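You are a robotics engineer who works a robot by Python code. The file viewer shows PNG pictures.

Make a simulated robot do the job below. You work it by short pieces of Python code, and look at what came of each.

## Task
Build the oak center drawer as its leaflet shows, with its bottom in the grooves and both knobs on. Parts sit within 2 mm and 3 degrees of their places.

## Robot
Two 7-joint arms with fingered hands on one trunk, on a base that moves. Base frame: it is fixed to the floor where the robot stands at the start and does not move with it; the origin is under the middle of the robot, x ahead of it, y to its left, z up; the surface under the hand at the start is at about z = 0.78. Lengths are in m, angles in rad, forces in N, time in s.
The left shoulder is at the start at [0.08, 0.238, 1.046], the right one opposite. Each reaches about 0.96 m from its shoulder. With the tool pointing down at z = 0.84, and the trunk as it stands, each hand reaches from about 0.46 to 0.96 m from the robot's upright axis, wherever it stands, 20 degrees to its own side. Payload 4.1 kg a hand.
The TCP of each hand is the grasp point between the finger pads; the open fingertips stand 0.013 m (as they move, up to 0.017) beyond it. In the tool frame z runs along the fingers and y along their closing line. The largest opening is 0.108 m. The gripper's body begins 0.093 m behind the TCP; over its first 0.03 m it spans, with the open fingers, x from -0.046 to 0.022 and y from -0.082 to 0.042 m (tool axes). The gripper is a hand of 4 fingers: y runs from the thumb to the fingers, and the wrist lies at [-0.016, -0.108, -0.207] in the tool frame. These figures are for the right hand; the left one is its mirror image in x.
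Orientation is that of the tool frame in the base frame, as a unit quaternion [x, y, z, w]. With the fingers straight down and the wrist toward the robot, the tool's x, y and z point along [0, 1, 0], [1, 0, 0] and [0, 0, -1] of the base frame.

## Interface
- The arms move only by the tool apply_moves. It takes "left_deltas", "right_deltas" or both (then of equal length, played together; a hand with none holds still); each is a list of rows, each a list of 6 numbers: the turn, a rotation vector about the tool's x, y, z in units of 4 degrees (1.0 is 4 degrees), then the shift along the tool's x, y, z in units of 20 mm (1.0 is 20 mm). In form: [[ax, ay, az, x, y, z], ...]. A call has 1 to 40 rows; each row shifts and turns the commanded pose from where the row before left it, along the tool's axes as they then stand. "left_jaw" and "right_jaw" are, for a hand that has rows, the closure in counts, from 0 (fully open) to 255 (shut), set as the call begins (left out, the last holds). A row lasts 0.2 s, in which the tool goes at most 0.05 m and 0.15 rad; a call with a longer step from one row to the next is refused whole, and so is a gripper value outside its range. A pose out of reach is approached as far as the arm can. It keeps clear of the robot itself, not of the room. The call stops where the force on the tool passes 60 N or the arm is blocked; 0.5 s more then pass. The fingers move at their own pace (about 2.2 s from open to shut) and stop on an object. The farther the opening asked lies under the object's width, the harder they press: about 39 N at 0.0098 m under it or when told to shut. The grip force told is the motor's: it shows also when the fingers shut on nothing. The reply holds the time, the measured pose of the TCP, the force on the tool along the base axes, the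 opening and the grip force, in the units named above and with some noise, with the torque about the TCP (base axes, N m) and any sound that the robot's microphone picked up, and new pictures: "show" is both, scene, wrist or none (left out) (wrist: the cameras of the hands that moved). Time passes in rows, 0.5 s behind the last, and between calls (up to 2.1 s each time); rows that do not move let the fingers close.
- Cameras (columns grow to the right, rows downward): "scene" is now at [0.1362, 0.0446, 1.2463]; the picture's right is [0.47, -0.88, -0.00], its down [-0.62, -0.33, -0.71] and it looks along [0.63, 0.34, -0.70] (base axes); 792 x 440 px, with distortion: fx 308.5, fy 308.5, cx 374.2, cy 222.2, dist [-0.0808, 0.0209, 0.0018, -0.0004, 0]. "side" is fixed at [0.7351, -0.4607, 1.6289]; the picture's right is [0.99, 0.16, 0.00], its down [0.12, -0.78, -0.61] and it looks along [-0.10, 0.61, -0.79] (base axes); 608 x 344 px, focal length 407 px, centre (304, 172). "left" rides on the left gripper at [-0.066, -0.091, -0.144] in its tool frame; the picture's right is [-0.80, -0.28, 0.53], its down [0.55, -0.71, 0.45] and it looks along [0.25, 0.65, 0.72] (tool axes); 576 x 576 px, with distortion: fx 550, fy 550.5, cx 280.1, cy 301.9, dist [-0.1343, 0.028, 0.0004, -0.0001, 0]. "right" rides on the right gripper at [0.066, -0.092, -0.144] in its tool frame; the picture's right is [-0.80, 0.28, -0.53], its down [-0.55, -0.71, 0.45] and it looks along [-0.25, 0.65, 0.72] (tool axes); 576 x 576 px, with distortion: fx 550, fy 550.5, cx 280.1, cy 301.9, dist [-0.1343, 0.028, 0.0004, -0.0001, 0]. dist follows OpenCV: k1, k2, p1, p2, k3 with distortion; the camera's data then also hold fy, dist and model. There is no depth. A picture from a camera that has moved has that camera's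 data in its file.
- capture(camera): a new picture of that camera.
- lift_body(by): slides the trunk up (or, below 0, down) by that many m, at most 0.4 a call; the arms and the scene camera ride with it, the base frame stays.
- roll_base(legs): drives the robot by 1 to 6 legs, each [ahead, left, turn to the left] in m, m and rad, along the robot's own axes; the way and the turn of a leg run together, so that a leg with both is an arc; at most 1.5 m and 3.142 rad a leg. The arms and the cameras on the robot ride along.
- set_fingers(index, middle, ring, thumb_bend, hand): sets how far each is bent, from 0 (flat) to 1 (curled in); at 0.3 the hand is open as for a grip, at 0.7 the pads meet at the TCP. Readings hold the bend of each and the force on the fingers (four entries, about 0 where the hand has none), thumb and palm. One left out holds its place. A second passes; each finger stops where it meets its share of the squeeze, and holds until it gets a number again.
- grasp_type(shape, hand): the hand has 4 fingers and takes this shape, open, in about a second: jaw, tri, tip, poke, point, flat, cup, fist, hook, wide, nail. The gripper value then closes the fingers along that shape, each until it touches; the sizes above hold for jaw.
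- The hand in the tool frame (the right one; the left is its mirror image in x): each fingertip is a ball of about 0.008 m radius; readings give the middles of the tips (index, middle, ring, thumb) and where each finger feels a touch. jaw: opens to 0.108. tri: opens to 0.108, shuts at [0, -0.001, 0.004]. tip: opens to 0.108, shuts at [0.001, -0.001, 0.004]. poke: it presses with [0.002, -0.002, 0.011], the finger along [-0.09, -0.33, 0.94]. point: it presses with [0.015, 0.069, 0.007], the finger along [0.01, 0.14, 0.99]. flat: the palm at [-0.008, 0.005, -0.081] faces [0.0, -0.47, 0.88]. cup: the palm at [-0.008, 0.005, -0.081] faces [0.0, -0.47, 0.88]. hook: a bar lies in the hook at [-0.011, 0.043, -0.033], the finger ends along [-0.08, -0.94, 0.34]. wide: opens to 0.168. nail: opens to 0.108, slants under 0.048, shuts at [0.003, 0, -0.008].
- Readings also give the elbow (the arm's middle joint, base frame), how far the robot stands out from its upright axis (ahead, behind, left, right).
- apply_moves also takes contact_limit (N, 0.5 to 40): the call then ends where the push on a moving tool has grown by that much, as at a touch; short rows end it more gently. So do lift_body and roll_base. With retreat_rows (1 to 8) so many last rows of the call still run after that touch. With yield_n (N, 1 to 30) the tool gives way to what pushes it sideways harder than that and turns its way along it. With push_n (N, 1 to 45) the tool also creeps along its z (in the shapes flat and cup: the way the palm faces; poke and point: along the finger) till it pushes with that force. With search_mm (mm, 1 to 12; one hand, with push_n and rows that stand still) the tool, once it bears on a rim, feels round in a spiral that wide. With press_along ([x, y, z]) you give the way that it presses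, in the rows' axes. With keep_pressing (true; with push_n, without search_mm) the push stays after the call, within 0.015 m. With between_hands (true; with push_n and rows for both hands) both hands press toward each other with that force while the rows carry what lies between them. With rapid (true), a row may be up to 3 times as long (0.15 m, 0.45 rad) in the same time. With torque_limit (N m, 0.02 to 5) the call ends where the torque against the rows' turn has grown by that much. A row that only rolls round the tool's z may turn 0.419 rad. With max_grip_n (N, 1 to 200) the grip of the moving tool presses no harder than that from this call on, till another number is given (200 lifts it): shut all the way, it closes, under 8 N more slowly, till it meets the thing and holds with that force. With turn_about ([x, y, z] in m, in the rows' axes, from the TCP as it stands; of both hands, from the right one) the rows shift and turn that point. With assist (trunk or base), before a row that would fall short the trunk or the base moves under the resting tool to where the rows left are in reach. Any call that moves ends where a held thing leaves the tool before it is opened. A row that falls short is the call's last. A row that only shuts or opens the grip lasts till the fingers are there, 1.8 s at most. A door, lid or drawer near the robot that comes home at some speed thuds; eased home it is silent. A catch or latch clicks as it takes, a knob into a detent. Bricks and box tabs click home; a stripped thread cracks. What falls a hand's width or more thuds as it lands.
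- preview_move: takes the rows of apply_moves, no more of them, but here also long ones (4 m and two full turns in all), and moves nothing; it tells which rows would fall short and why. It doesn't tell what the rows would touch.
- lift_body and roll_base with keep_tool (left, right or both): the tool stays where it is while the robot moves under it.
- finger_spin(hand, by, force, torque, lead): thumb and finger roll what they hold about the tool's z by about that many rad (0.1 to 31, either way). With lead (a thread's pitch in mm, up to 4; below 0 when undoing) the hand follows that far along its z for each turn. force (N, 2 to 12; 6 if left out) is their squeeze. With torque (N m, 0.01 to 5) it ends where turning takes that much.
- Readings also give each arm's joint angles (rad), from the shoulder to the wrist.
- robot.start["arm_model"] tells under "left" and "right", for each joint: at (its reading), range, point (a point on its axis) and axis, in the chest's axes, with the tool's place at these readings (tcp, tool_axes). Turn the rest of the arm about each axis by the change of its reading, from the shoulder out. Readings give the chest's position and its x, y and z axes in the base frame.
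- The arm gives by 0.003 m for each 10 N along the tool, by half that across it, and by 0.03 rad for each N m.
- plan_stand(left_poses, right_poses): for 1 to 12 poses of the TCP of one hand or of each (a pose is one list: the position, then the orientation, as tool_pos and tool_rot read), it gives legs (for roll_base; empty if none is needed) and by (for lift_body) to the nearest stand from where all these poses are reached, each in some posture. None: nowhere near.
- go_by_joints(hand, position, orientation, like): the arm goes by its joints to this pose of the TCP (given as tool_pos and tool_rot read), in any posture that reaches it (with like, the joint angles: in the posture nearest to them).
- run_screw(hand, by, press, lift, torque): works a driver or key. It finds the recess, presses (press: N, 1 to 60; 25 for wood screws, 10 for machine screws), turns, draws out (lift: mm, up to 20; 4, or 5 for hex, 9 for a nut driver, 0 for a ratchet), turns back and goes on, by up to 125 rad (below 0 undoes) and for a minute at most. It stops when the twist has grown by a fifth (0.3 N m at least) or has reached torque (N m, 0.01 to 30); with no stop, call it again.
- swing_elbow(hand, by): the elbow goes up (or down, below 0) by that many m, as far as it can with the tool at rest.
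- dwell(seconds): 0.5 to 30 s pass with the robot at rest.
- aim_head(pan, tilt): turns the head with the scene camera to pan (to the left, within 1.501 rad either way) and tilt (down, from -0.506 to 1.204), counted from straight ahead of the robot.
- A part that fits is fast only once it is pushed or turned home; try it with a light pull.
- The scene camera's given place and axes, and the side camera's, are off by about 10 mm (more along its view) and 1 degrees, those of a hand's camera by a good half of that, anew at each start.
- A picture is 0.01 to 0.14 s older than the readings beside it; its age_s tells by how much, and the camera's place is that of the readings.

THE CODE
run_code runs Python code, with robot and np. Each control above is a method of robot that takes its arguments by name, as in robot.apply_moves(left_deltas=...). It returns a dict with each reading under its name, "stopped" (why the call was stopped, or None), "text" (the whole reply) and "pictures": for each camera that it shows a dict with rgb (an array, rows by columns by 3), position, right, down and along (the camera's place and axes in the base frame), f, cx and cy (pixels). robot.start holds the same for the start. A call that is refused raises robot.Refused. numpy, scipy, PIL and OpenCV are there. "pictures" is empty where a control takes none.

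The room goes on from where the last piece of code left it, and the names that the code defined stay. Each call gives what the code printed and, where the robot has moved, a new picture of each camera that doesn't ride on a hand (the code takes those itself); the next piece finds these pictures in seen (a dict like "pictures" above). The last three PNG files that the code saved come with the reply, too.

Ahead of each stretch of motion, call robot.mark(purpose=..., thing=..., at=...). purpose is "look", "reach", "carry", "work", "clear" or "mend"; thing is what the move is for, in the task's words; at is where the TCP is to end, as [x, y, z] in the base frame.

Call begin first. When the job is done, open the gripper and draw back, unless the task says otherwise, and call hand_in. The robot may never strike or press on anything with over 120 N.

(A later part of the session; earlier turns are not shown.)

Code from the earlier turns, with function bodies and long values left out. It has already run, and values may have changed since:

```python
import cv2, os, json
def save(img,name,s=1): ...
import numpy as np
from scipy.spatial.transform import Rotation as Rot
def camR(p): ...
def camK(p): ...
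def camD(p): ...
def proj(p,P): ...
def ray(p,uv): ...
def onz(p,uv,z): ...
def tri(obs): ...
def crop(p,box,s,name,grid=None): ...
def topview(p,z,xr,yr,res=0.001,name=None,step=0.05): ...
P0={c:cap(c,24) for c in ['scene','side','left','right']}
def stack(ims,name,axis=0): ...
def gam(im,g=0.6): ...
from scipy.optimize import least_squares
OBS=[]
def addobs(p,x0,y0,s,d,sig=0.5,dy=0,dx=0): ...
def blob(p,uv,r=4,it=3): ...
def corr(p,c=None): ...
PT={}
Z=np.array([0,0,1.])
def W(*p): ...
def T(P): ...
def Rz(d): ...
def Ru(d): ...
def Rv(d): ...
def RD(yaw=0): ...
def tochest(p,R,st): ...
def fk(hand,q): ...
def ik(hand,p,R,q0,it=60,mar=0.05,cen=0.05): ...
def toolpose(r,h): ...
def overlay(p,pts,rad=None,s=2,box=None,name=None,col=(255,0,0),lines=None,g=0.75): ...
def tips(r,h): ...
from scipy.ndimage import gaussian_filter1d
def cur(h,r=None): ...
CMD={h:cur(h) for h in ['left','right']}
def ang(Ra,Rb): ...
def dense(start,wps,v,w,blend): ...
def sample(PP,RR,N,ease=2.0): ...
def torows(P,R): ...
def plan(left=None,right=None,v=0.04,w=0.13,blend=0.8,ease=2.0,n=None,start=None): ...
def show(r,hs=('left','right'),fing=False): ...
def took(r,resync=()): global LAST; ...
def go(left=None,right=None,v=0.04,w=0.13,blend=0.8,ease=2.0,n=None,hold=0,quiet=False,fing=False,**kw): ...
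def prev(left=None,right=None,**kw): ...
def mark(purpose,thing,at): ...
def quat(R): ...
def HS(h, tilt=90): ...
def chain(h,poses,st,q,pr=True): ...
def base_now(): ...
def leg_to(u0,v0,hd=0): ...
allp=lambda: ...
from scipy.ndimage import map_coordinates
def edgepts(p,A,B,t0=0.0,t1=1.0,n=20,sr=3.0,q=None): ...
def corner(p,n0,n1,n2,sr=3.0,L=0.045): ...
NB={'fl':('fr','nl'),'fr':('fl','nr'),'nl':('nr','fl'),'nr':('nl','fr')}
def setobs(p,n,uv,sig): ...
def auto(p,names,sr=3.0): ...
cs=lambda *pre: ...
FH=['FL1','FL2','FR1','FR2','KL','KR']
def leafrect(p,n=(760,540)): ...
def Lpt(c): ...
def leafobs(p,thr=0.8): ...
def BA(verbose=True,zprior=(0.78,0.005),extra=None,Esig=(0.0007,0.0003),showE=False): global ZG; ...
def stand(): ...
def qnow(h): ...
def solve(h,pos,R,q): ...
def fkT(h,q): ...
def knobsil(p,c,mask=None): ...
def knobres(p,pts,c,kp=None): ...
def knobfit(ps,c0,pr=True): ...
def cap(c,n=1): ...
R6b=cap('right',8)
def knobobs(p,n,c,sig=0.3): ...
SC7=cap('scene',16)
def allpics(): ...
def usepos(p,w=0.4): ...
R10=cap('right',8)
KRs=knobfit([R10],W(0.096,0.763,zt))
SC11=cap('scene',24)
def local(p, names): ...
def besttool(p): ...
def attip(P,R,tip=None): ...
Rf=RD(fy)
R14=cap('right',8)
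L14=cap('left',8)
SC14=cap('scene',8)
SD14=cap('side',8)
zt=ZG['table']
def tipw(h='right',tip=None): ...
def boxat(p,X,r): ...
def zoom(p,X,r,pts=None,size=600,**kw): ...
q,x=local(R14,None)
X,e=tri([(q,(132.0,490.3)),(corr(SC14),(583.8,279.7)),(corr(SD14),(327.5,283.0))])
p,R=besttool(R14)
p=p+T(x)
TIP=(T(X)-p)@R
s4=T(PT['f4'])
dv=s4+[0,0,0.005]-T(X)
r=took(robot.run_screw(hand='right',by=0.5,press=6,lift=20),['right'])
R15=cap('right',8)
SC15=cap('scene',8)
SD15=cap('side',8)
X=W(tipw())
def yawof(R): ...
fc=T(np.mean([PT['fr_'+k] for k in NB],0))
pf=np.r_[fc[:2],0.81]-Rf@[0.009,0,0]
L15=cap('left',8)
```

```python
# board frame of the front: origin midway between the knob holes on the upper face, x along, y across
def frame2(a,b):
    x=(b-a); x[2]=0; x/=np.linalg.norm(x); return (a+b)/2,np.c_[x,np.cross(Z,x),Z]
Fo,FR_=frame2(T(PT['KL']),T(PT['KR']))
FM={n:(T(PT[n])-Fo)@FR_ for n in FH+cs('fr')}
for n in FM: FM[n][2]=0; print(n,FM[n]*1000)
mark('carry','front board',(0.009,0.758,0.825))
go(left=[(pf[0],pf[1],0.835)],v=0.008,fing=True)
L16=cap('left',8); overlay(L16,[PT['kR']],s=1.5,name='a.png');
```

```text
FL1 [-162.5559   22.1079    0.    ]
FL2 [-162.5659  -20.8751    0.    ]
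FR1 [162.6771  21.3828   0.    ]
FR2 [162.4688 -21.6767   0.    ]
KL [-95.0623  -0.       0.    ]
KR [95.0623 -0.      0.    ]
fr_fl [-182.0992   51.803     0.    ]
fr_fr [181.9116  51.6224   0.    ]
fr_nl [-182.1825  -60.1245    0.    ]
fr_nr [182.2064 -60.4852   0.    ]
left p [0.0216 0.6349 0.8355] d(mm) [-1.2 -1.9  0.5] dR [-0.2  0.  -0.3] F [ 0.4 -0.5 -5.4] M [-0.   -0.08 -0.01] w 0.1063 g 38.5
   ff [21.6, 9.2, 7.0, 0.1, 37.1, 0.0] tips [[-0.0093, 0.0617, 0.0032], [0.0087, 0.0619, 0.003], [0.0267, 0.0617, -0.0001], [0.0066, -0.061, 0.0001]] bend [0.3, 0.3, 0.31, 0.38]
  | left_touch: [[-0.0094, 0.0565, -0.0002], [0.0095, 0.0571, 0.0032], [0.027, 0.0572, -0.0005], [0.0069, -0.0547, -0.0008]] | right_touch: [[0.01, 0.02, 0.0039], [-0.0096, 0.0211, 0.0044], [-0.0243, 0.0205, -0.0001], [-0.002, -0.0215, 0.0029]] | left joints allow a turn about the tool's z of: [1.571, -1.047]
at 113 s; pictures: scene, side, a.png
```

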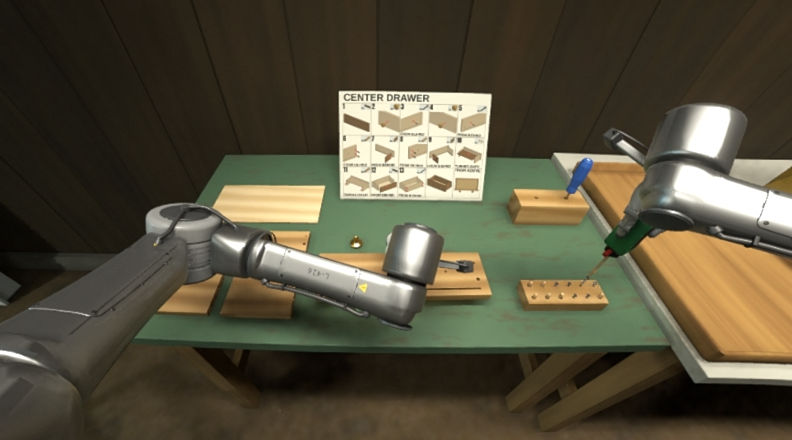

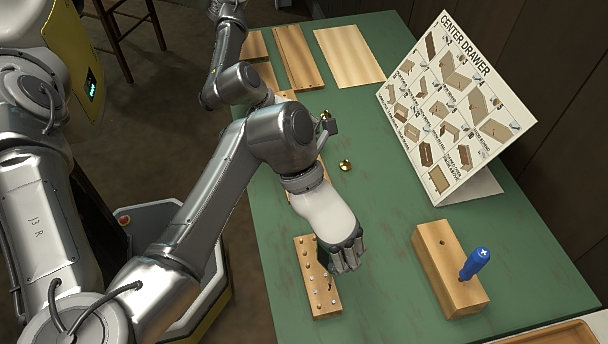

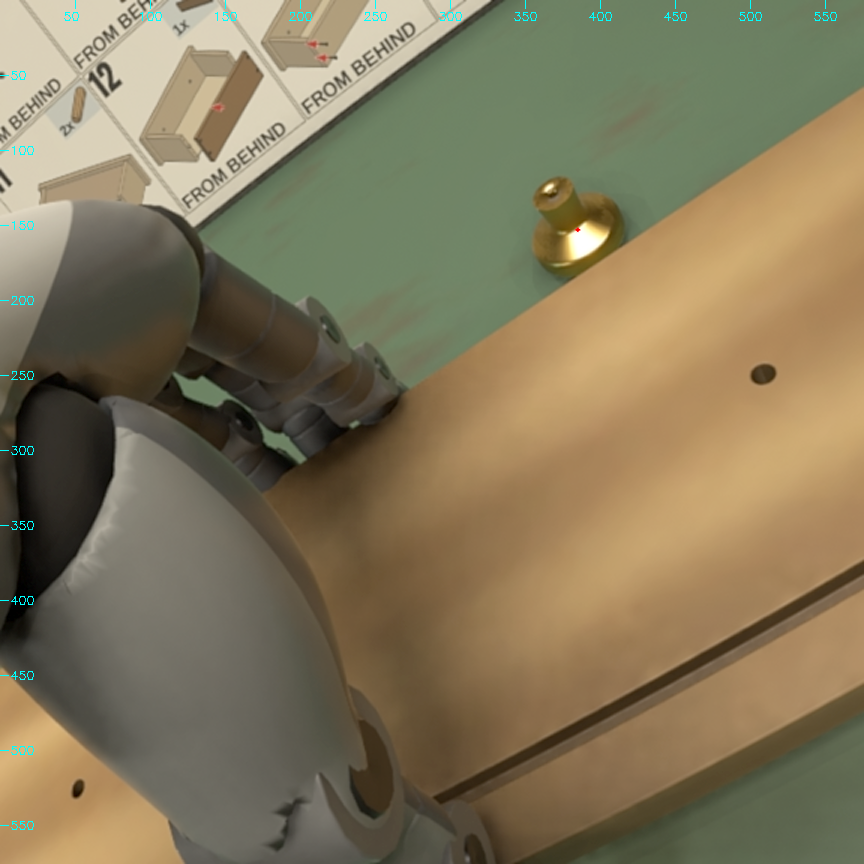

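```python
def iswood(c): return (c[...,0]-c[...,1]>0.07*c[...,0]+1)&(c[...,0]-c[...,2]>0.27*c[...,0])&(c[...,0]>25)
def boxedges(lo,hi):
    E=[]; lo=np.array(lo,float); hi=np.array(hi,float)
    for a in range(3):
        b,c=[k for k in range(3) if k!=a]
        for sb in(0,1):
            for sc in(0,1):
                A=lo.copy(); A[b]=(lo,hi)[sb][b]; A[c]=(lo,hi)[sc][c]; B=A.copy(); B[a]=hi[a]
                E.append((A,B,np.eye(3)[b]*(2*sb-1),np.eye(3)[c]*(2*sc-1),hi[c]-lo[c],hi[b]-lo[b]))
    return E
def Wp(pose,X): return W(pose[0]+np.array(X)@pose[1].T)
def occluded(cam,X,boxes):
    # cam, X in body axes
    d=cam-X; d/=np.linalg.norm(d,axis=1,keepdims=True); oc=np.zeros(len(X),bool)
    for lo,hi in boxes:
        with np.errstate(all='ignore'):
            t0=(np.array(lo)+3e-4-X)/d; t1=(np.array(hi)-3e-4-X)/d
        tn=np.minimum(t0,t1).max(1); tf=np.maximum(t0,t1).min(1); oc|=(tf>np.maximum(tn,0)+1e-4)
    return oc
def measure(model,pose,p,sr,q=None,inner=True,step=7):
    q=q or corr(p); img=p['rgb'].astype(np.float32); H,Wd=img.shape[:2]; cam=(T(q['position'])-pose[0])@pose[1]; EX=[];EU=[];EN=[]
    for lo,hi in model['boxes']:
        for A,B,n1,n2,w1,w2 in boxedges(lo,hi):
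            v1=(cam-A)@n1>0; v2=(cam-A)@n2>0
            if not(v1 or v2): continue
            dist=np.linalg.norm(cam-(A+B)/2); n=int(np.clip(np.linalg.norm(B-A)*q['f']/dist/step,2,60)); ts=(np.arange(n)+0.5)/n
            X=A+(B-A)*ts[:,None]; Xw=Wp(pose,X); Q=(Xw-q['position'])@camR(q); ok=(Q[:,2]>0.03)&(np.hypot(Q[:,0],Q[:,1])<1.5*Q[:,2])&~occluded(cam,X,model['boxes'])
            if not ok.any(): continue
            X=X[ok]; Xw=Xw[ok]; uv=proj(q,Xw); d=proj(q,Wp(pose,X+(B-A)*1e-3))-uv; d/=np.linalg.norm(d,axis=1,keepdims=True); nr=np.c_[-d[:,1],d[:,0]]
            sep=[((proj(q,Wp(pose,X-o))-uv)*nr).sum(1) for o,v in((n2*w1,v1),(n1*w2,v2)) if v]
            sil=len(sep)==1
            if sil: nr=nr*-np.sign(sep[0])[:,None]
            gap=np.min(np.abs(sep),0); o=np.arange(-sr-3,sr+3.01,0.25)
            for i in range(len(X)):
                if not(5<uv[i,0]<Wd-6 and 5<uv[i,1]<H-6): continue
                if gap[i]<2.5 or(not sil and(not inner or gap[i]<sr+3)): continue
                S=uv[i]+o[:,None,None]*nr[i]+np.array([-1.5,0,1.5])[None,:,None]*d[i]
                pr=np.stack([map_coordinates(img[:,:,c],[S[...,1],S[...,0]],order=1,mode='nearest').mean(1) for c in range(3)],1)
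                g=np.linalg.norm(gaussian_filter1d(pr,2.5,axis=0,order=1,mode='nearest'),axis=1); wd=iswood(pr); best=None
                for k in range(12,len(o)-12):
                    if g[k]>=g[k-1] and g[k]>g[k+1] and g[k]>1.5 and wd[k-8] and(wd[k+10]!=sil):
                        if best is None or g[k]>g[best]: best=k
                if best is None: continue
                k=best; off=o[k]+0.125*(g[k-1]-g[k+1])/(g[k-1]-2*g[k]+g[k+1]); EX.append(X[i]); EU.append(uv[i]+off*nr[i]); EN.append(nr[i])
    HX=[];HU=[]
    for nm,(X,nn,rad) in model.get('holes',{}).items():
        X=np.array(X,float); dv=cam-X; dist=np.linalg.norm(dv)
        if dv@nn/dist<0.3 or occluded(cam,X[None].copy(),model['boxes'])[0]: continue
        Xw=Wp(pose,X); Q=(Xw-q['position'])@camR(q)
        if Q[2]<0.03 or np.hypot(*Q[:2])>1.5*Q[2]: continue
        uv=proj(q,Xw)[0]; rp=rad*q['f']/Q[2]
        if not(rp+3<uv[0]<Wd-rp-4 and rp+3<uv[1]<H-rp-4): continue
        R_=int(rp+sr+4); x0,y0=int(round(uv[0])),int(round(uv[1])); sub=img[max(0,y0-R_):y0+R_+1,max(0,x0-R_):x0+R_+1]
        if iswood(sub).mean()<0.7: continue
        g=cv2.GaussianBlur(sub.sum(2),(0,0),max(0.7,rp/2)); yy,xx=np.mgrid[:g.shape[0],:g.shape[1]]; xx=xx+max(0,x0-R_); yy=yy+max(0,y0-R_); g[np.hypot(xx-uv[0],yy-uv[1])>sr+0.8]=1e9; j=g.argmin()
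        if g.flat[j]>0.85*np.median(sub.sum(2)): continue
        with np.errstate(all='ignore'):
            try: u=blob(p,(xx.flat[j],yy.flat[j]),rp+1.5,4)
            except Exception: continue
        if np.all(np.isfinite(u)) and np.linalg.norm(u-uv)<sr+1: HX.append(X); HU.append(u)
    return dict(p=p,q=q,EX=np.array(EX).reshape(-1,3),EU=np.array(EU).reshape(-1,2),EN=np.array(EN).reshape(-1,2),HX=np.array(HX).reshape(-1,3),HU=np.array(HU).reshape(-1,2))
def fitpose(model,pose,pics,srs=(8,4,2),prior=(0.005,0.005,0.005,5,5,5),camsig=0.0005,pr=True,extra=None):
    p0,R0=pose; x=np.zeros(6+3*len(pics)); ps=np.r_[prior[:3],np.radians(prior[3:])]
    mk=lambda x:(p0+x[:3],Rot.from_rotvec(x[3:6]).as_matrix()@R0)
    def cq(p,x,j):
        q=dict(corr(p)); q['position']=q['position']+x[6+3*j:9+3*j]; return q
    for sr in srs:
        Ms=[measure(model,mk(x),p,sr if p['name'] in('left','right') else max(1.5,sr/3),cq(p,x,j)) for j,p in enumerate(pics)]
        def f(x):
            r=[]; po=mk(x)
            for j,m in enumerate(Ms):
                q=cq(m['p'],x,j)
                if len(m['EX']): r.append(((proj(q,Wp(po,m['EX']))-m['EU'])*m['EN']).sum(1)/0.8)
                if len(m['HX']): r.append((proj(q,Wp(po,m['HX']))-m['HU']).ravel()/0.25)
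            if extra: r.append(extra(po))
            return np.concatenate(r+[x[:6]/ps,x[6:]/np.repeat([camsig if p['name'] in('left','right') else camsig*0.6 for p in pics],3)])
        s=least_squares(f,x,x_scale=1e-3,loss='soft_l1' if sr>2 else 'cauchy',f_scale=1.5); x=s.x
    po=mk(x); sd=np.sqrt(np.diag(np.linalg.inv(s.jac.T@s.jac))); global FITM; FITM=Ms
    for j,m in enumerate(Ms): m['q']=cq(m['p'],x,j)
    if pr:
        print('fit',po[0],'rot',np.degrees(Rot.from_matrix(po[1]).as_rotvec()).round(2),'sd',(sd[:3]*1000).round(2),np.degrees(sd[3:6]).round(2))
        for j,m in enumerate(Ms):
            e=((proj(m['q'],Wp(po,m['EX']))-m['EU'])*m['EN']).sum(1) if len(m['EX']) else [0]
            print('   ',m['p']['name'],len(m['EX']),'edge mad %.2f'%np.median(np.abs(e)),'holes',(proj(m['q'],Wp(po,m['HX']))-m['HU']).round(1).tolist() if len(m['HX']) else '','cam',(T(x[6+3*j:9+3*j])*1000).round(1))
    return po
def drawm(p,items,s=1.5,box=None,name=None,pts=()):
    L=[];P=list(pts)
    for model,pose in items:
        for lo,hi in model['boxes']: L+=[(Wp(pose,e[0]),Wp(pose,e[1])) for e in boxedges(lo,hi)]
        P+=[Wp(pose,h[0]) for h in model.get('holes',{}).values()]
    return overlay(p,P,s=s,box=box,lines=L,name=name)
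zz=np.array([0,0,1.])
FRONT=dict(boxes=[((-0.1821,-0.0603,-0.018),(0.1821,0.0517,0))],holes={'KL':((-0.095,0,0),zz,0.0025),'KR':((0.095,0,0),zz,0.0025),'FL1':((-0.1625,0.0215,0),zz,0.004),'FL2':((-0.1625,-0.0215,0),zz,0.004),'FR1':((0.1625,0.0215,0),zz,0.004),'FR2':((0.1625,-0.0215,0),zz,0.004)})
FP0=fitpose(FRONT,(Fo,FR_),[SC11,P0['side'],L14],(3,2))
SC16=cap('scene',8); SD16=cap('side',8)
FP=fitpose(FRONT,(Fo+[0,0,0.041],FR_),[L16,SC16,SD16],(12,5,2))
stack([drawm(L16,[(FRONT,FP)]),drawm(SC16,[(FRONT,FP)],4,(290,200,510,330))],'a.png',1);
```

```text
fit [0.0137 0.6408 0.7988] rot [ 0.14 -0.01  3.  ] sd [0.29 0.3  0.4 ] [0.24 0.09 0.06]
    scene 59 edge mad 0.12 holes [[0.1, -0.1], [-0.0, -0.1], [0.1, 0.1], [0.1, 0.1], [-0.1, -0.1], [-0.1, -0.2]] cam [0.1 0.1 0. ]
    side 34 edge mad 0.07 holes [[0.2, -0.1], [0.1, 0.2], [-0.0, 0.0], [-0.1, -0.1], [-0.1, -0.0], [0.0, -0.0]] cam [ 0.  0. -0.]
    left 59 edge mad 0.11 holes [[-0.4, -0.4], [0.2, 0.0]] cam [-0.3 -0.5 -0.1]
fit [0.0141 0.6391 0.8381] rot [0.24 1.93 3.01] sd [0.54 0.41 0.52] [0.34 0.2  0.11]
    left 31 edge mad 0.13 holes [[0.0, -0.1], [-0.2, -0.7]] cam [ 0.7 -0.5 -0.1]
    scene 33 edge mad 0.10 holes [[0.0, -0.1], [-0.2, -0.3]] cam [-0.1  0.1  0. ]
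    side 9 edge mad 0.23 holes  cam [-0.  0.  0.]
at 113 s; pictures: a.png
```

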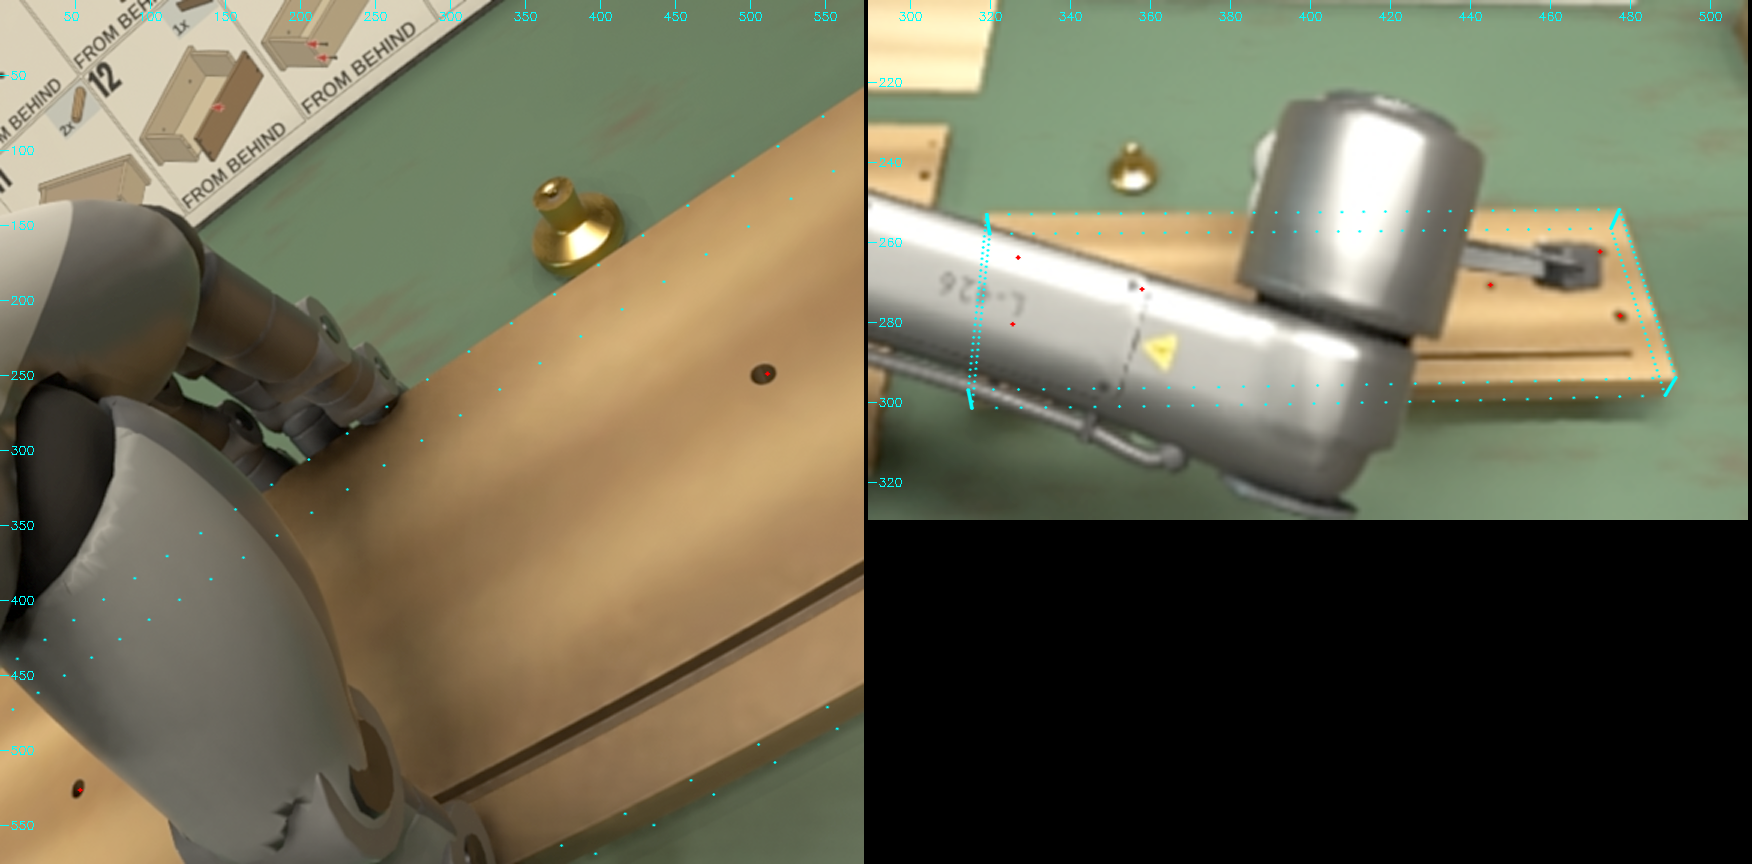

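```python
def held(h,obj,target,base=None):
    # tool pose that takes a held object from pose obj to pose target
    p,R=base or CMD[h]; dR=target[1]@obj[1].T
    return (target[0]+dR@(p-obj[0]),dR@R)
knobobs(L15,'kR',KRs); knobobs(L16,'kR',KRs); knobobs(SC16,'kL',np.r_[PT['kL'][:2],zt]); leafobs(L15); leafobs(L16); leafobs(SC16)
kl,kr=T(PT['kL']),T(PT['kR']); Ko,KR_=frame2(kl,kr); Ko[2]=zt+0.026+0.018; print(Ko,np.linalg.norm(kl-kr))
tl=held('left',FP,(Ko+[0,0,0.006],KR_))
mark('carry','front board',tl[0])
RY=RD(50); tr=attip(np.r_[kr[:2],Ko[2]+0.028+0.022],RY)
lw=[(tl[0]+[0,0,0.008],tl[1]),tl]; rw=[(CMD['right'][0]+[0,0,0.035],None),((0.27,0.74,1.05),RD(10)),(tr[0]+[0.02,0.005,0.01],RY),tr]
prev(left=lw,right=rw,v=0.025,w=0.1)
```

```text
left 0
left 1
scene 17
[0.0006 0.7624 0.8254] 0.18914282352998865
25 rows: every row is in reach
left fingertips at the last pose, as now bent (base frame): [[0.759, 0.309, 0.825], [0.752, 0.325, 0.824], [0.745, 0.342, 0.827], [0.64, 0.275, 0.827]]
right fingertips at the last pose, as now bent (base frame): [[0.728, 0.241, 1.029], [0.747, 0.237, 1.029], [0.765, 0.23, 1.033], [0.726, 0.19, 1.03]]
at 113 s; pictures: scene, side
```

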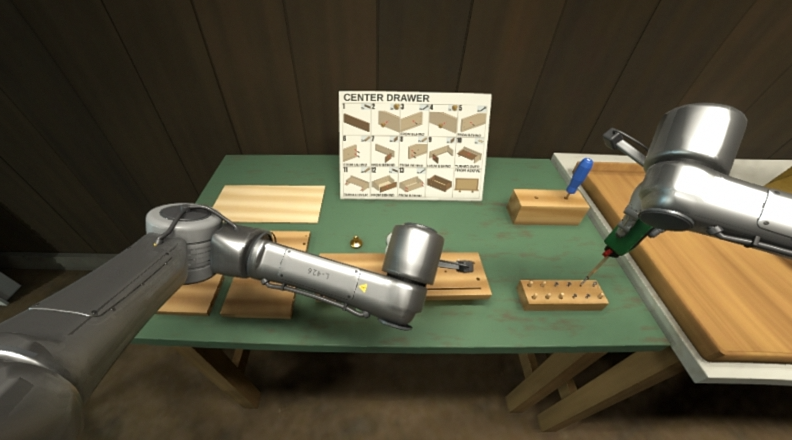

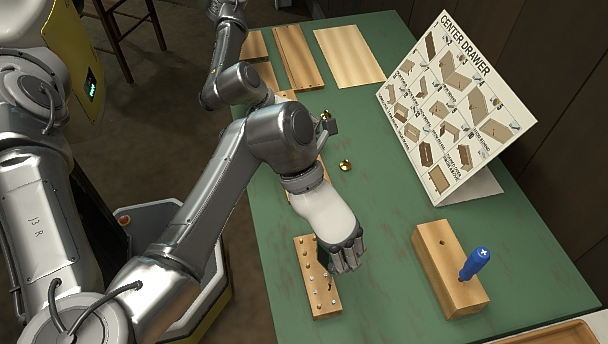

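```python
go(left=lw,right=rw,v=0.025,w=0.1,hold=1)
def caps(n=8): return {c:cap(c,n) for c in ['left','right','scene','side']}
C=caps(); C17=C
FP=fitpose(FRONT,(Ko+[0,0,0.006],KR_),list(C.values()),(8,4,2))
X=W(tipw())
stack([drawm(C['left'],[(FRONT,FP)],pts=[X]),drawm(C['right'],[(FRONT,FP)],pts=[X])],'a.png',1);
```

```text
left p [0.0076 0.757  0.8282] d(mm) [-1.7 -2.7 -0.4] dR [-0.2  0.1 -0.2] F [ 0.2 -1.  -5.2] M [ 0.01 -0.06  0.01] w 0.1062 g 39.6
right p [0.0911 0.7554 1.0326] d(mm) [-1.5 -1.2 -0.4] dR [ 0.  -0.2 -0. ] F [ 0.5 -0.  -3.5] M [-0.03  0.03  0.01] w 0.0289 g 39.2
  | left_touch: [[-0.0094, 0.0568, -0.0003], [0.0095, 0.0568, 0.0029], [0.0273, 0.0562, 0.0002], [0.0067, -0.0551, -0.0005]] | right_touch: [[0.0098, 0.0208, 0.0038], [-0.0099, 0.0204, 0.0036], [-0.0243, 0.0199, 0.0001], [-0.0014, -0.0203, 0.0027]] | left joints allow a turn about the tool's z of: [1.222, -0.873] | right joints allow a turn about the tool's z of: [2.618, -3.142]
fit [0.0004 0.7618 0.8299] rot [-0.45  0.06 -0.29] sd [0.33 0.32 0.39] [0.18 0.08 0.07]
    left 40 edge mad 0.13 holes [[0.0, -1.3], [-0.1, -0.7]] cam [ 0.7 -0.7 -0.4]
    right 29 edge mad 0.12 holes [[-0.2, 0.0], [-0.4, 0.1]] cam [ 0.2 -0.2 -0.1]
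    scene 40 edge mad 0.21 holes [[-0.2, 0.3], [0.1, 0.1], [-0.2, -0.3]] cam [-0.1  0.1  0.1]
    side 20 edge mad 0.17 holes [[0.0, -0.2], [-0.1, -0.0], [-0.1, -0.1]] cam [-0.1  0.1  0.1]
at 118 s; pictures: scene, side, a.png
```

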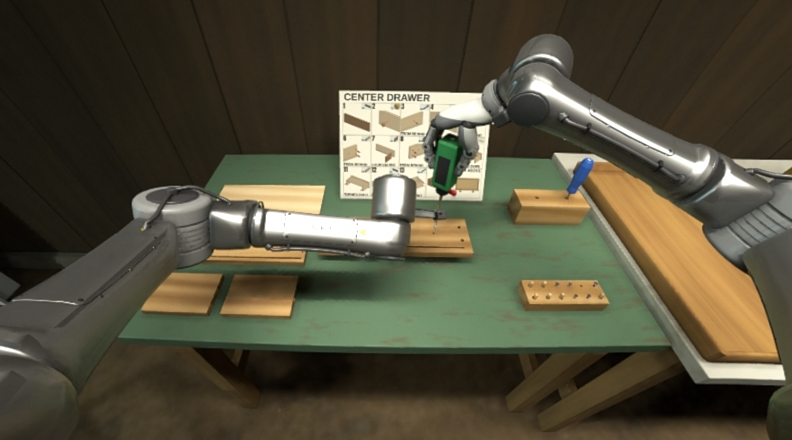

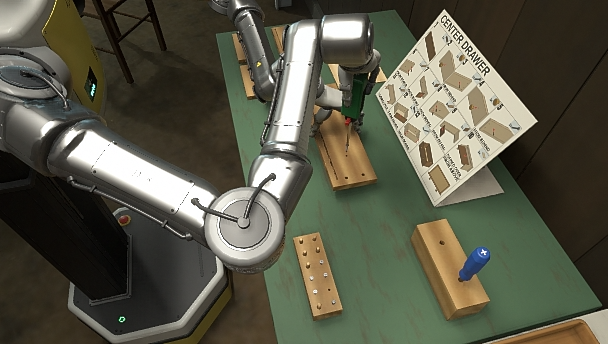

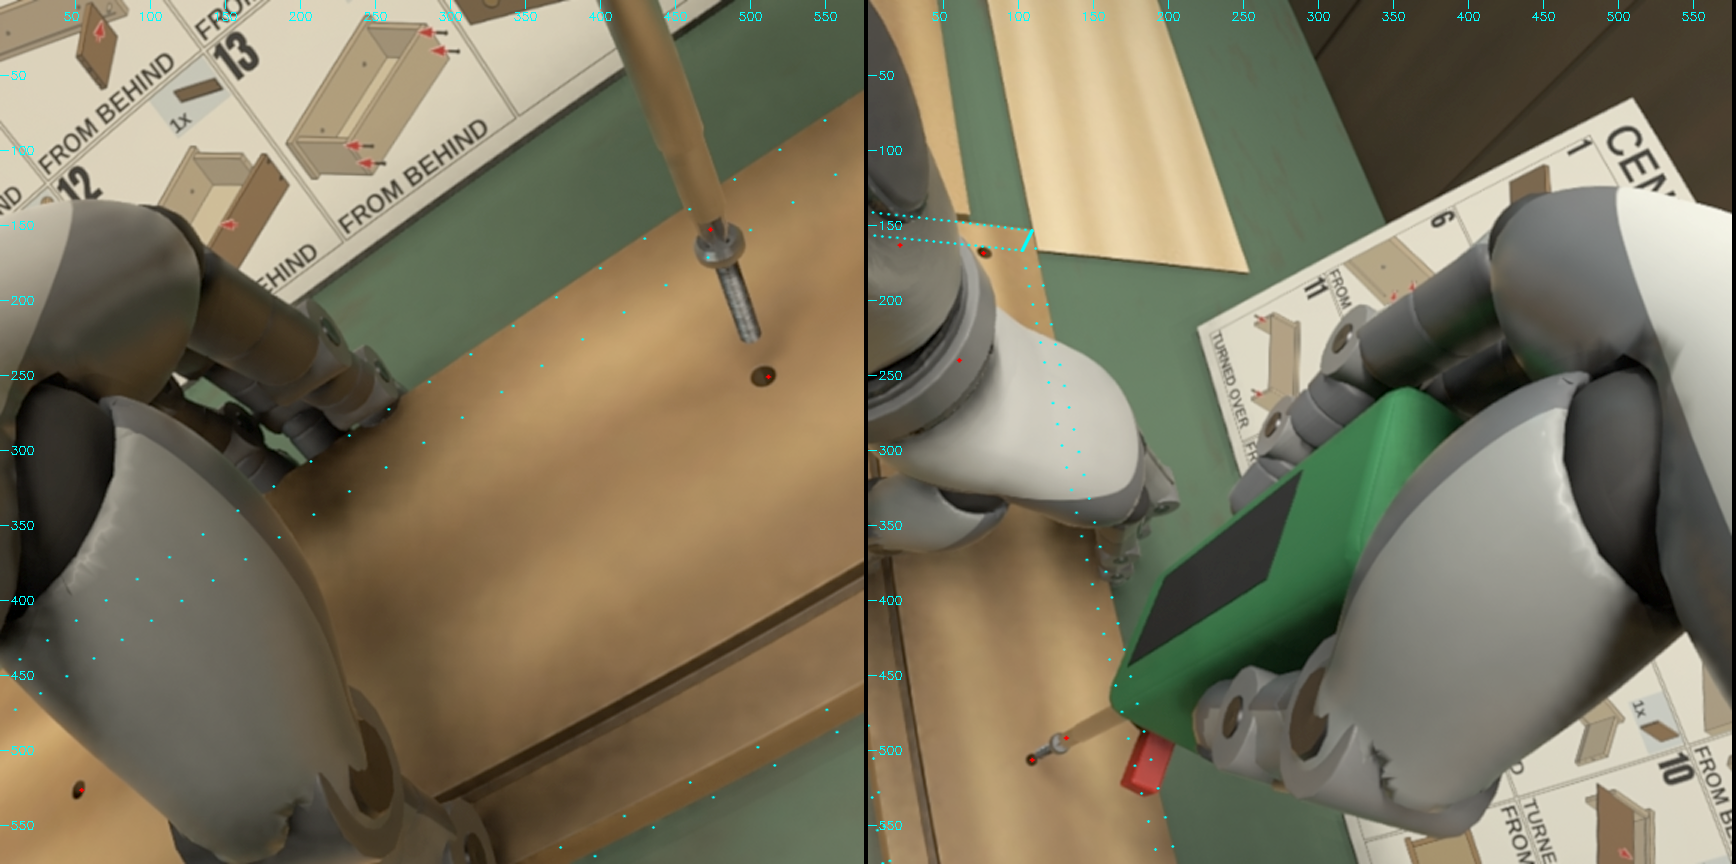

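```python
DIST=[]
def addfit(tag,model,pose):
    used={}
    for m in FITM:
        for X,u in zip(m['HX'],m['HU']):
            n=[k for k,h in model['holes'].items() if np.allclose(h[0],X)][0]; setobs(m['p'],n+tag,u,0.3); PT[n+tag]=Wp(pose,X); used[n]=np.array(X)
    ks=list(used)
    for i,a in enumerate(ks):
        for b in ks[:i]: DIST.append((a+tag,b+tag,np.linalg.norm(used[a]-used[b])))
addfit('_17',FRONT,FP)
fitpose(FRONT,FP,[L16,SC16],(2,),pr=False) if False else None
for p in C.values(): leafobs(p)
auto(C['right'],['bot_nr','bot_fr']); auto(C['scene'],cs('bot','st','bl')+['A_nl','A_nr','B_nl','B_nr'],2)
for a,b,d in [('KL','KR',0.19),('FL1','FR1',0.325),('FL2','FR2',0.325)]: DIST.append((a,b,d))
ex=lambda g,Zs:np.array([(np.linalg.norm(g(a)-g(b))-d)/0.0002 for a,b,d in DIST])
BA(extra=ex,Esig=(0.0008,0.0005)); zt=ZG['table']
print(T(PT['kL']),T(PT['kR']),T(PT['KL_17']),T(PT['KR_17']))
FP=fitpose(FRONT,FP,list(C.values()),(3,2))
for p in (R6b,SC7,SC11,SC16): knobfit([p],np.r_[PT['kL'][:2],zt])
for p in (R10,SC11,L14,L15,L16): knobfit([p],np.r_[PT['kR'][:2],zt])
```

```text
left 1
right 2
scene 11
side 16
right bot_nr[ 0.2 -0.8] bot_fr[ 0.  -0.6]
scene bot_fl[0.1 0.1] bot_fr[0.1 0. ] st_fl[-0.2  0. ] st_nl[-0.2  0. ] st_nr[-0.3  0.3] bl_fl[-0.1 -0.1] bl_fr[ 0.2 -0.1] bl_nl[ 0.1 -0.1] bl_nr[ 0. -0.] A_nl[-1.2 -0.1] A_nr[-0.2  0. ] B_nl[-0.2  0.3] B_nr[-0.   0.3]
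cost 92.5 obs 573
{'table': 0.781, 'front': 0.7983, 'back': 0.7953, 'sides': 0.796, 'bot': 0.7835, 'stand': 0.8506, 'block': 0.8119, 'dow': 0.8246, 'ws': 0.8203, 'ms': 0.8226, 'knob': 0.7883}
scene [ 0.66 -0.3  -0.75] [2.6 5.1 5. ] sd [0.07 0.06 0.05] [0.9 2.  1.9]
side [-0.36  0.09 -0.37] [-1.2  2.6  2.3] sd [0.06 0.08 0.06] [1.4 1.9 2.2]
left [-0.01  0.43 -0.29] [-2.1  1.2  2.4] sd [0.07 0.07 0.05] [1.5 1.3 1.9]
right [-0.3  -0.32 -0.1 ] [5.8 3.2 1.8] sd [0.06 0.06 0.06] [1.5 1.3 1.9]
[]
[-0.0943  0.7622  0.7883] [0.0948 0.7618 0.7883] [-0.0946  0.762   0.8293] [0.0954 0.7609 0.8297]
fit [0.0002 0.7614 0.8294] rot [-0.5   0.07 -0.29] sd [0.28 0.31 0.36] [0.18 0.08 0.07]
    left 40 edge mad 0.10 holes [[0.0, -1.4], [-0.1, -0.9]] cam [ 0.1 -0.5 -0.3]
    right 29 edge mad 0.12 holes [[-0.2, 0.0], [-0.4, 0.0]] cam [ 0.  -0.1 -0.1]
    scene 40 edge mad 0.21 holes [[-0.2, 0.3], [0.1, 0.1], [-0.1, -0.3]] cam [-0.1  0.1  0.1]
    side 20 edge mad 0.21 holes [[0.0, -0.1], [-0.0, 0.0], [-0.0, -0.0]] cam [0.  0.1 0. ]
knob [-0.0944  0.7626  0.781 ] n 46 med -0.0 mad 0.12
knob [-0.0944  0.7617  0.781 ] n 74 med -0.13 mad 0.34
knob [-0.0945  0.7617  0.781 ] n 79 med 0.07 mad 0.35
knob [-0.0946  0.7624  0.781 ] n 61 med -0.19 mad 0.23
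knob [0.0949 0.7618 0.781 ] n 52 med 0.03 mad 0.09
knob [0.0948 0.7615 0.781 ] n 88 med 0.11 mad 0.27
knob [0.0959 0.7623 0.781 ] n 90 med 0.16 mad 0.18
knob [0.0947 0.7624 0.781 ] n 81 med 0.1 mad 0.28
knob [0.0947 0.7624 0.781 ] n 60 med -0.04 mad 0.16
at 118 s; pictures: none, as the robot has not moved
```

```python
kl=np.array([-0.0944,0.7622,zt]); kr=np.array([0.0949,0.7620,zt]); Ko,KR_=frame2(kl,kr); Ko[2]=zt+0.026+0.018
t1=held('left',FP,(Ko+[0,0,0.003],KR_))
go(left=[t1],n=2,ease=0,quiet=True)
r=go(left=[t1[0]-[0,0,0.007]],v=0.0015,ease=0,contact_limit=7)
C=caps(); C18=C
FP=fitpose(FRONT,(Ko,KR_),list(C.values()),(5,3,2))
for n in ('KL','KR'): print(n,T(Wp(FP,FRONT['holes'][n][0])))
X=W(tipw())
stack([zoom(C['left'],X-[0,0,0.02],75,[X]),zoom(C['right'],X,37,[X]),zoom(C['side'],X-[0,0,0.02],20,[X])],'a.png',1); print(boxat(C['left'],X-[0,0,0.02],75),boxat(C['right'],X,37),boxat(C['side'],X-[0,0,0.02],20))
```

```text
left p [0.0073 0.7583 0.8227] d(mm) [-2.1 -2.1  2.5] dR [ 0.1  0.3 -0.2] F [-0.7 -0.2 -0.5] M [ 0.02 -0.01 -0.03] w 0.1057 g 38.5
  | left_touch: [[-0.0102, 0.0575, 0.0002], [0.0102, 0.057, 0.0027], [0.0279, 0.0564, -0.0002], [0.0068, -0.0552, -0.0001]] | right_touch: [[0.0099, 0.0202, 0.0037], [-0.0103, 0.0213, 0.0039], [-0.0241, 0.0206, 0.0004], [-0.0023, -0.0217, 0.0024]] | left joints allow a turn about the tool's z of: [1.222, -0.873]
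fit [-0.0006  0.7628  0.8243] rot [0.14 0.13 0.04] sd [0.27 0.29 0.35] [0.18 0.08 0.06]
    left 37 edge mad 0.10 holes [[0.0, -1.0], [-0.1, -1.2]] cam [0.  0.  0.2]
    right 32 edge mad 0.11 holes [[-0.2, 0.0], [-0.2, 0.0]] cam [-0.  -0.2  0.1]
    scene 39 edge mad 0.15 holes [[-0.1, 0.3], [-0.0, 0.1], [-0.2, -0.3]] cam [-0.1  0.  -0. ]
    side 21 edge mad 0.19 holes [[0.0, 0.1], [0.1, 0.2], [-0.1, -0.1]] cam [ 0.1  0.  -0.1]
KL [-0.0956  0.7628  0.8245]
KR [0.0944 0.7629 0.8241]
(413, 112, 563, 262) (95, 454, 169, 528) (326, 128, 366, 168)
at 121 s; pictures: scene, side, a.png
```

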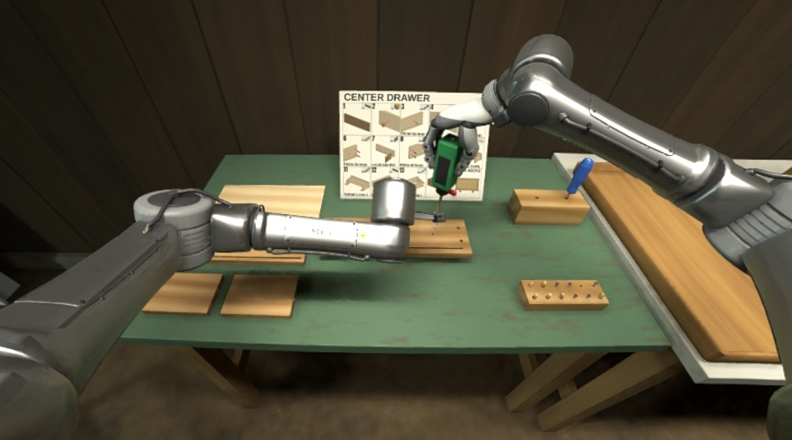

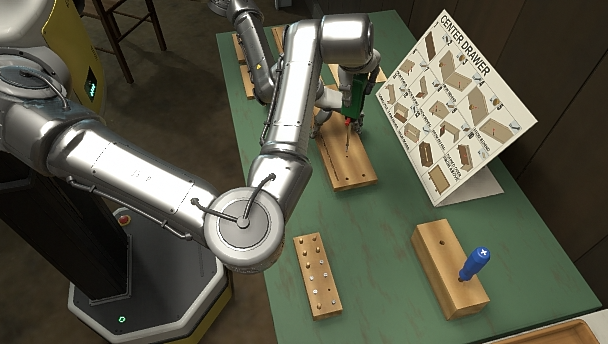

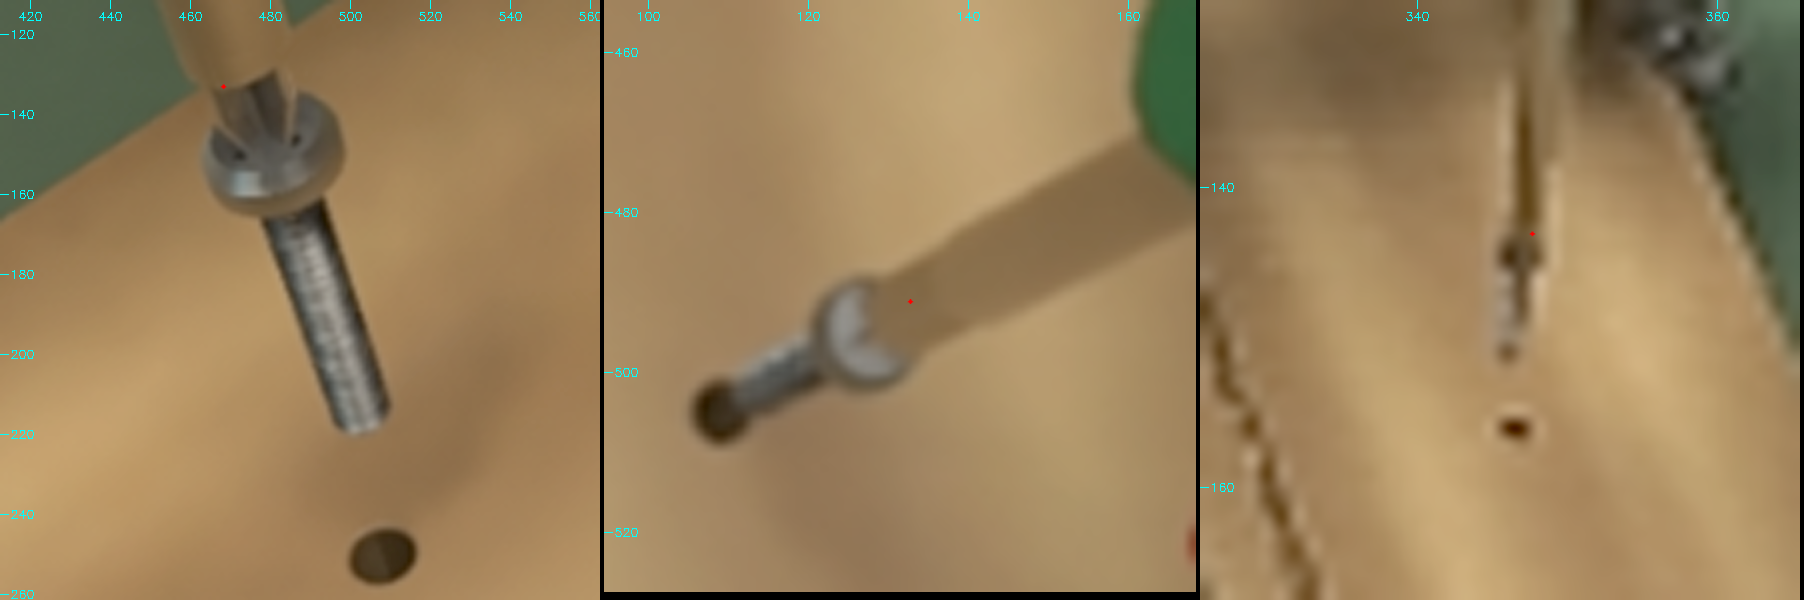

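```python
dv=np.array([0.0008,-0.0007,0]); c0=CMD['left'][0].copy()
mark('carry','front board',c0+dv)
go(left=[c0+[0,0,0.003],c0+dv+[0,0,0.003],c0+dv-[0,0,0.0015]],n=6,ease=0,blend=0,hold=2)
C=caps(); C19=C
FP=fitpose(FRONT,FP,list(C.values()),(3,2))
for n in ('KL','KR'): print(n,T(Wp(FP,FRONT['holes'][n][0])))
QF={m['p']['name']:m['q'] for m in FITM}
X=W(tipw())
stack([zoom(C['left'],X-[0,0,0.02],75,[X]),zoom(C['right'],X,37,[X]),zoom(C['side'],X-[0,0,0.02],20,[X])],'a.png',1); print(boxat(C['left'],X-[0,0,0.02],75),boxat(C['right'],X,37),boxat(C['side'],X-[0,0,0.02],20))
```

```text
left p [0.0091 0.7566 0.8208] d(mm) [-1.  -3.1  2.1] dR [ 0.2  0.2 -0.1] F [ 0.1 -0.8  3.8] M [ 0.04  0.01 -0.01] w 0.1056 g 39.2
  | left_mean force: [-0.53, 0.01, 3.8] | left_touch: [[-0.0094, 0.0571, 0.0], [0.0096, 0.0573, 0.0026], [0.0266, 0.0553, 0.0001], [0.0073, -0.0553, -0.0005]] | right_mean force: [0.16, 0.31, -2.8] | right_touch: [[0.0097, 0.0198, 0.0044], [-0.0093, 0.0203, 0.0034], [-0.0241, 0.0198, 0.0], [-0.0015, -0.0213, 0.0023]] | left joints allow a turn about the tool's z of: [1.222, -0.873]
fit [0.001  0.7613 0.8243] rot [0.53 0.08 0.02] sd [0.28 0.34 0.43] [0.19 0.09 0.07]
    left 35 edge mad 0.09 holes [[-0.1, -0.7], [-1.3, -0.1]] cam [-0.2 -0.7  1.2]
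    right 32 edge mad 0.07 holes [[0.2, -0.1], [-0.3, 0.1]] cam [-0.1  0.1 -0.1]
    scene 40 edge mad 0.15 holes [[-0.1, 0.1], [0.0, -0.1], [-0.1, -0.2]] cam [-0.1  0.1  0. ]
    side 21 edge mad 0.09 holes [[0.1, 0.1], [-0.2, 0.0], [0.0, 0.1]] cam [ 0.2  0.1 -0.1]
KL [-0.094   0.7612  0.8244]
KR [0.096  0.7613 0.8241]
(403, 113, 553, 263) (95, 454, 169, 528) (326, 128, 366, 168)
at 123 s; pictures: scene, side, a.png
```

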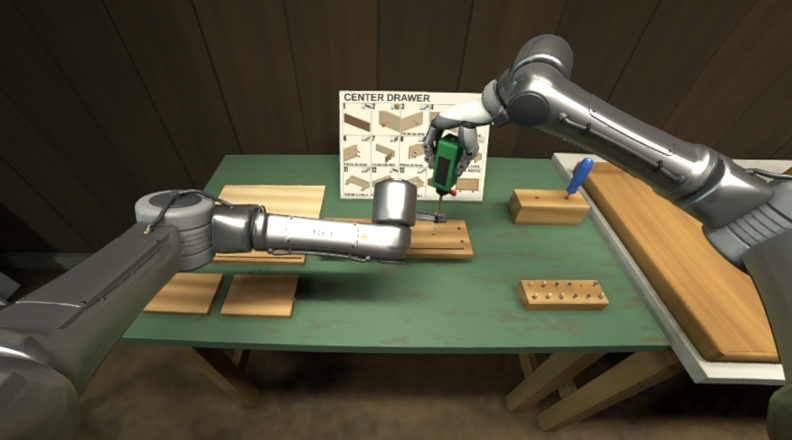

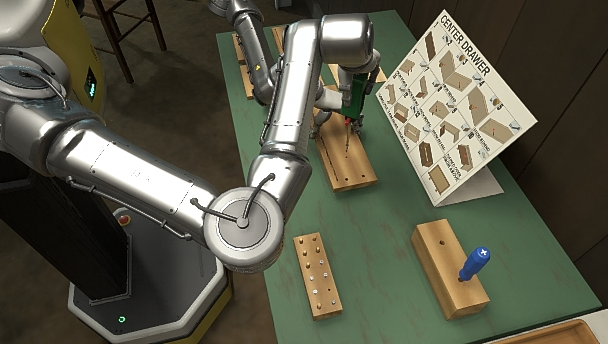

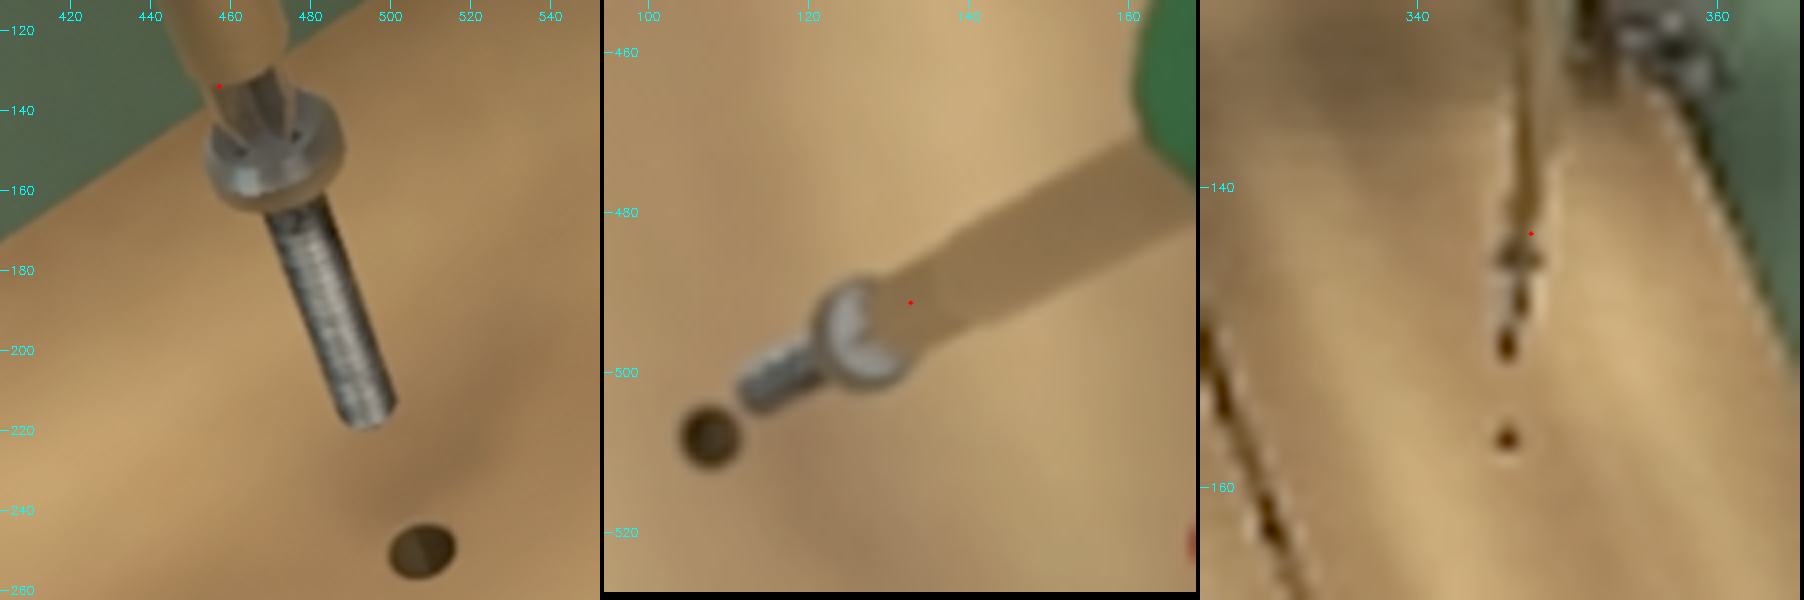

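```python
X,e=tri([(QF['left'],(493.8,213.6)),(QF['right'],(114.1,502.8))]); print(T(X),e,proj(QF['side'],X))
Xh,e=tri([(QF['left'],(470.8,149.5)),(QF['right'],(126.6,494.8))]); print(T(Xh),e)
Xk,e=tri([(QF['left'],blob(C['left'],(508,250),11)),(QF['right'],blob(C['right'],(107.8,508),6))]); print('hole',T(Xk),e)
ax=T(Xh-X); print('screw lean',np.degrees(ax[:2]/ax[2]))
p,R=CMD['right']; STIP=(T(X)-p)@R; print(STIP)
mark('carry','knob screw',p+T(Xk)+[0,0,0.004]-T(X))
go(right=[p+T(Xk)+[0,0,0.004]-T(X)],v=0.006,ease=1,hold=1)
C=caps(); C20=C; X=Xk+[0,0,0.004]
stack([zoom(C['left'],X,37,[X]),zoom(C['right'],X,25,[X])],'a.png',1); print(boxat(C['left'],X,37),boxat(C['right'],X,25))
```

```text
[0.0954 0.7588 0.8458] [array([0.4, 0. ]), array([ 0.1, -0.2])] [[345.8824 151.2394]]
[0.0951 0.7579 0.872 ] [array([-0.5,  0. ]), array([-0.1,  0.2])]
hole [0.0961 0.7611 0.8241] [array([-0.6, -0.1]), array([-0.1,  0.3])]
screw lean [-0.6981 -1.9222]
[-0.0035 -0.0007  0.1872]
right p [0.0931 0.7589 1.0164] d(mm) [-0.2 -0.   1.1] dR [ 0.  -0.2 -0. ] F [-0.2  0.8 -3.5] M [-0.03  0.01  0.01] w 0.0289 g 39.7
  | left_touch: [[-0.0091, 0.0572, -0.0001], [0.0096, 0.0576, 0.0032], [0.027, 0.0567, -0.0005], [0.0073, -0.0556, -0.0001]] | right_touch: [[0.0102, 0.0204, 0.0041], [-0.0097, 0.0209, 0.0041], [-0.024, 0.0201, 0.0005], [-0.002, -0.0213, 0.0031]] | right joints allow a turn about the tool's z of: [2.618, -3.142]
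(468, 206, 542, 280) (86, 476, 136, 526)
at 124 s; pictures: scene, side, a.png
```

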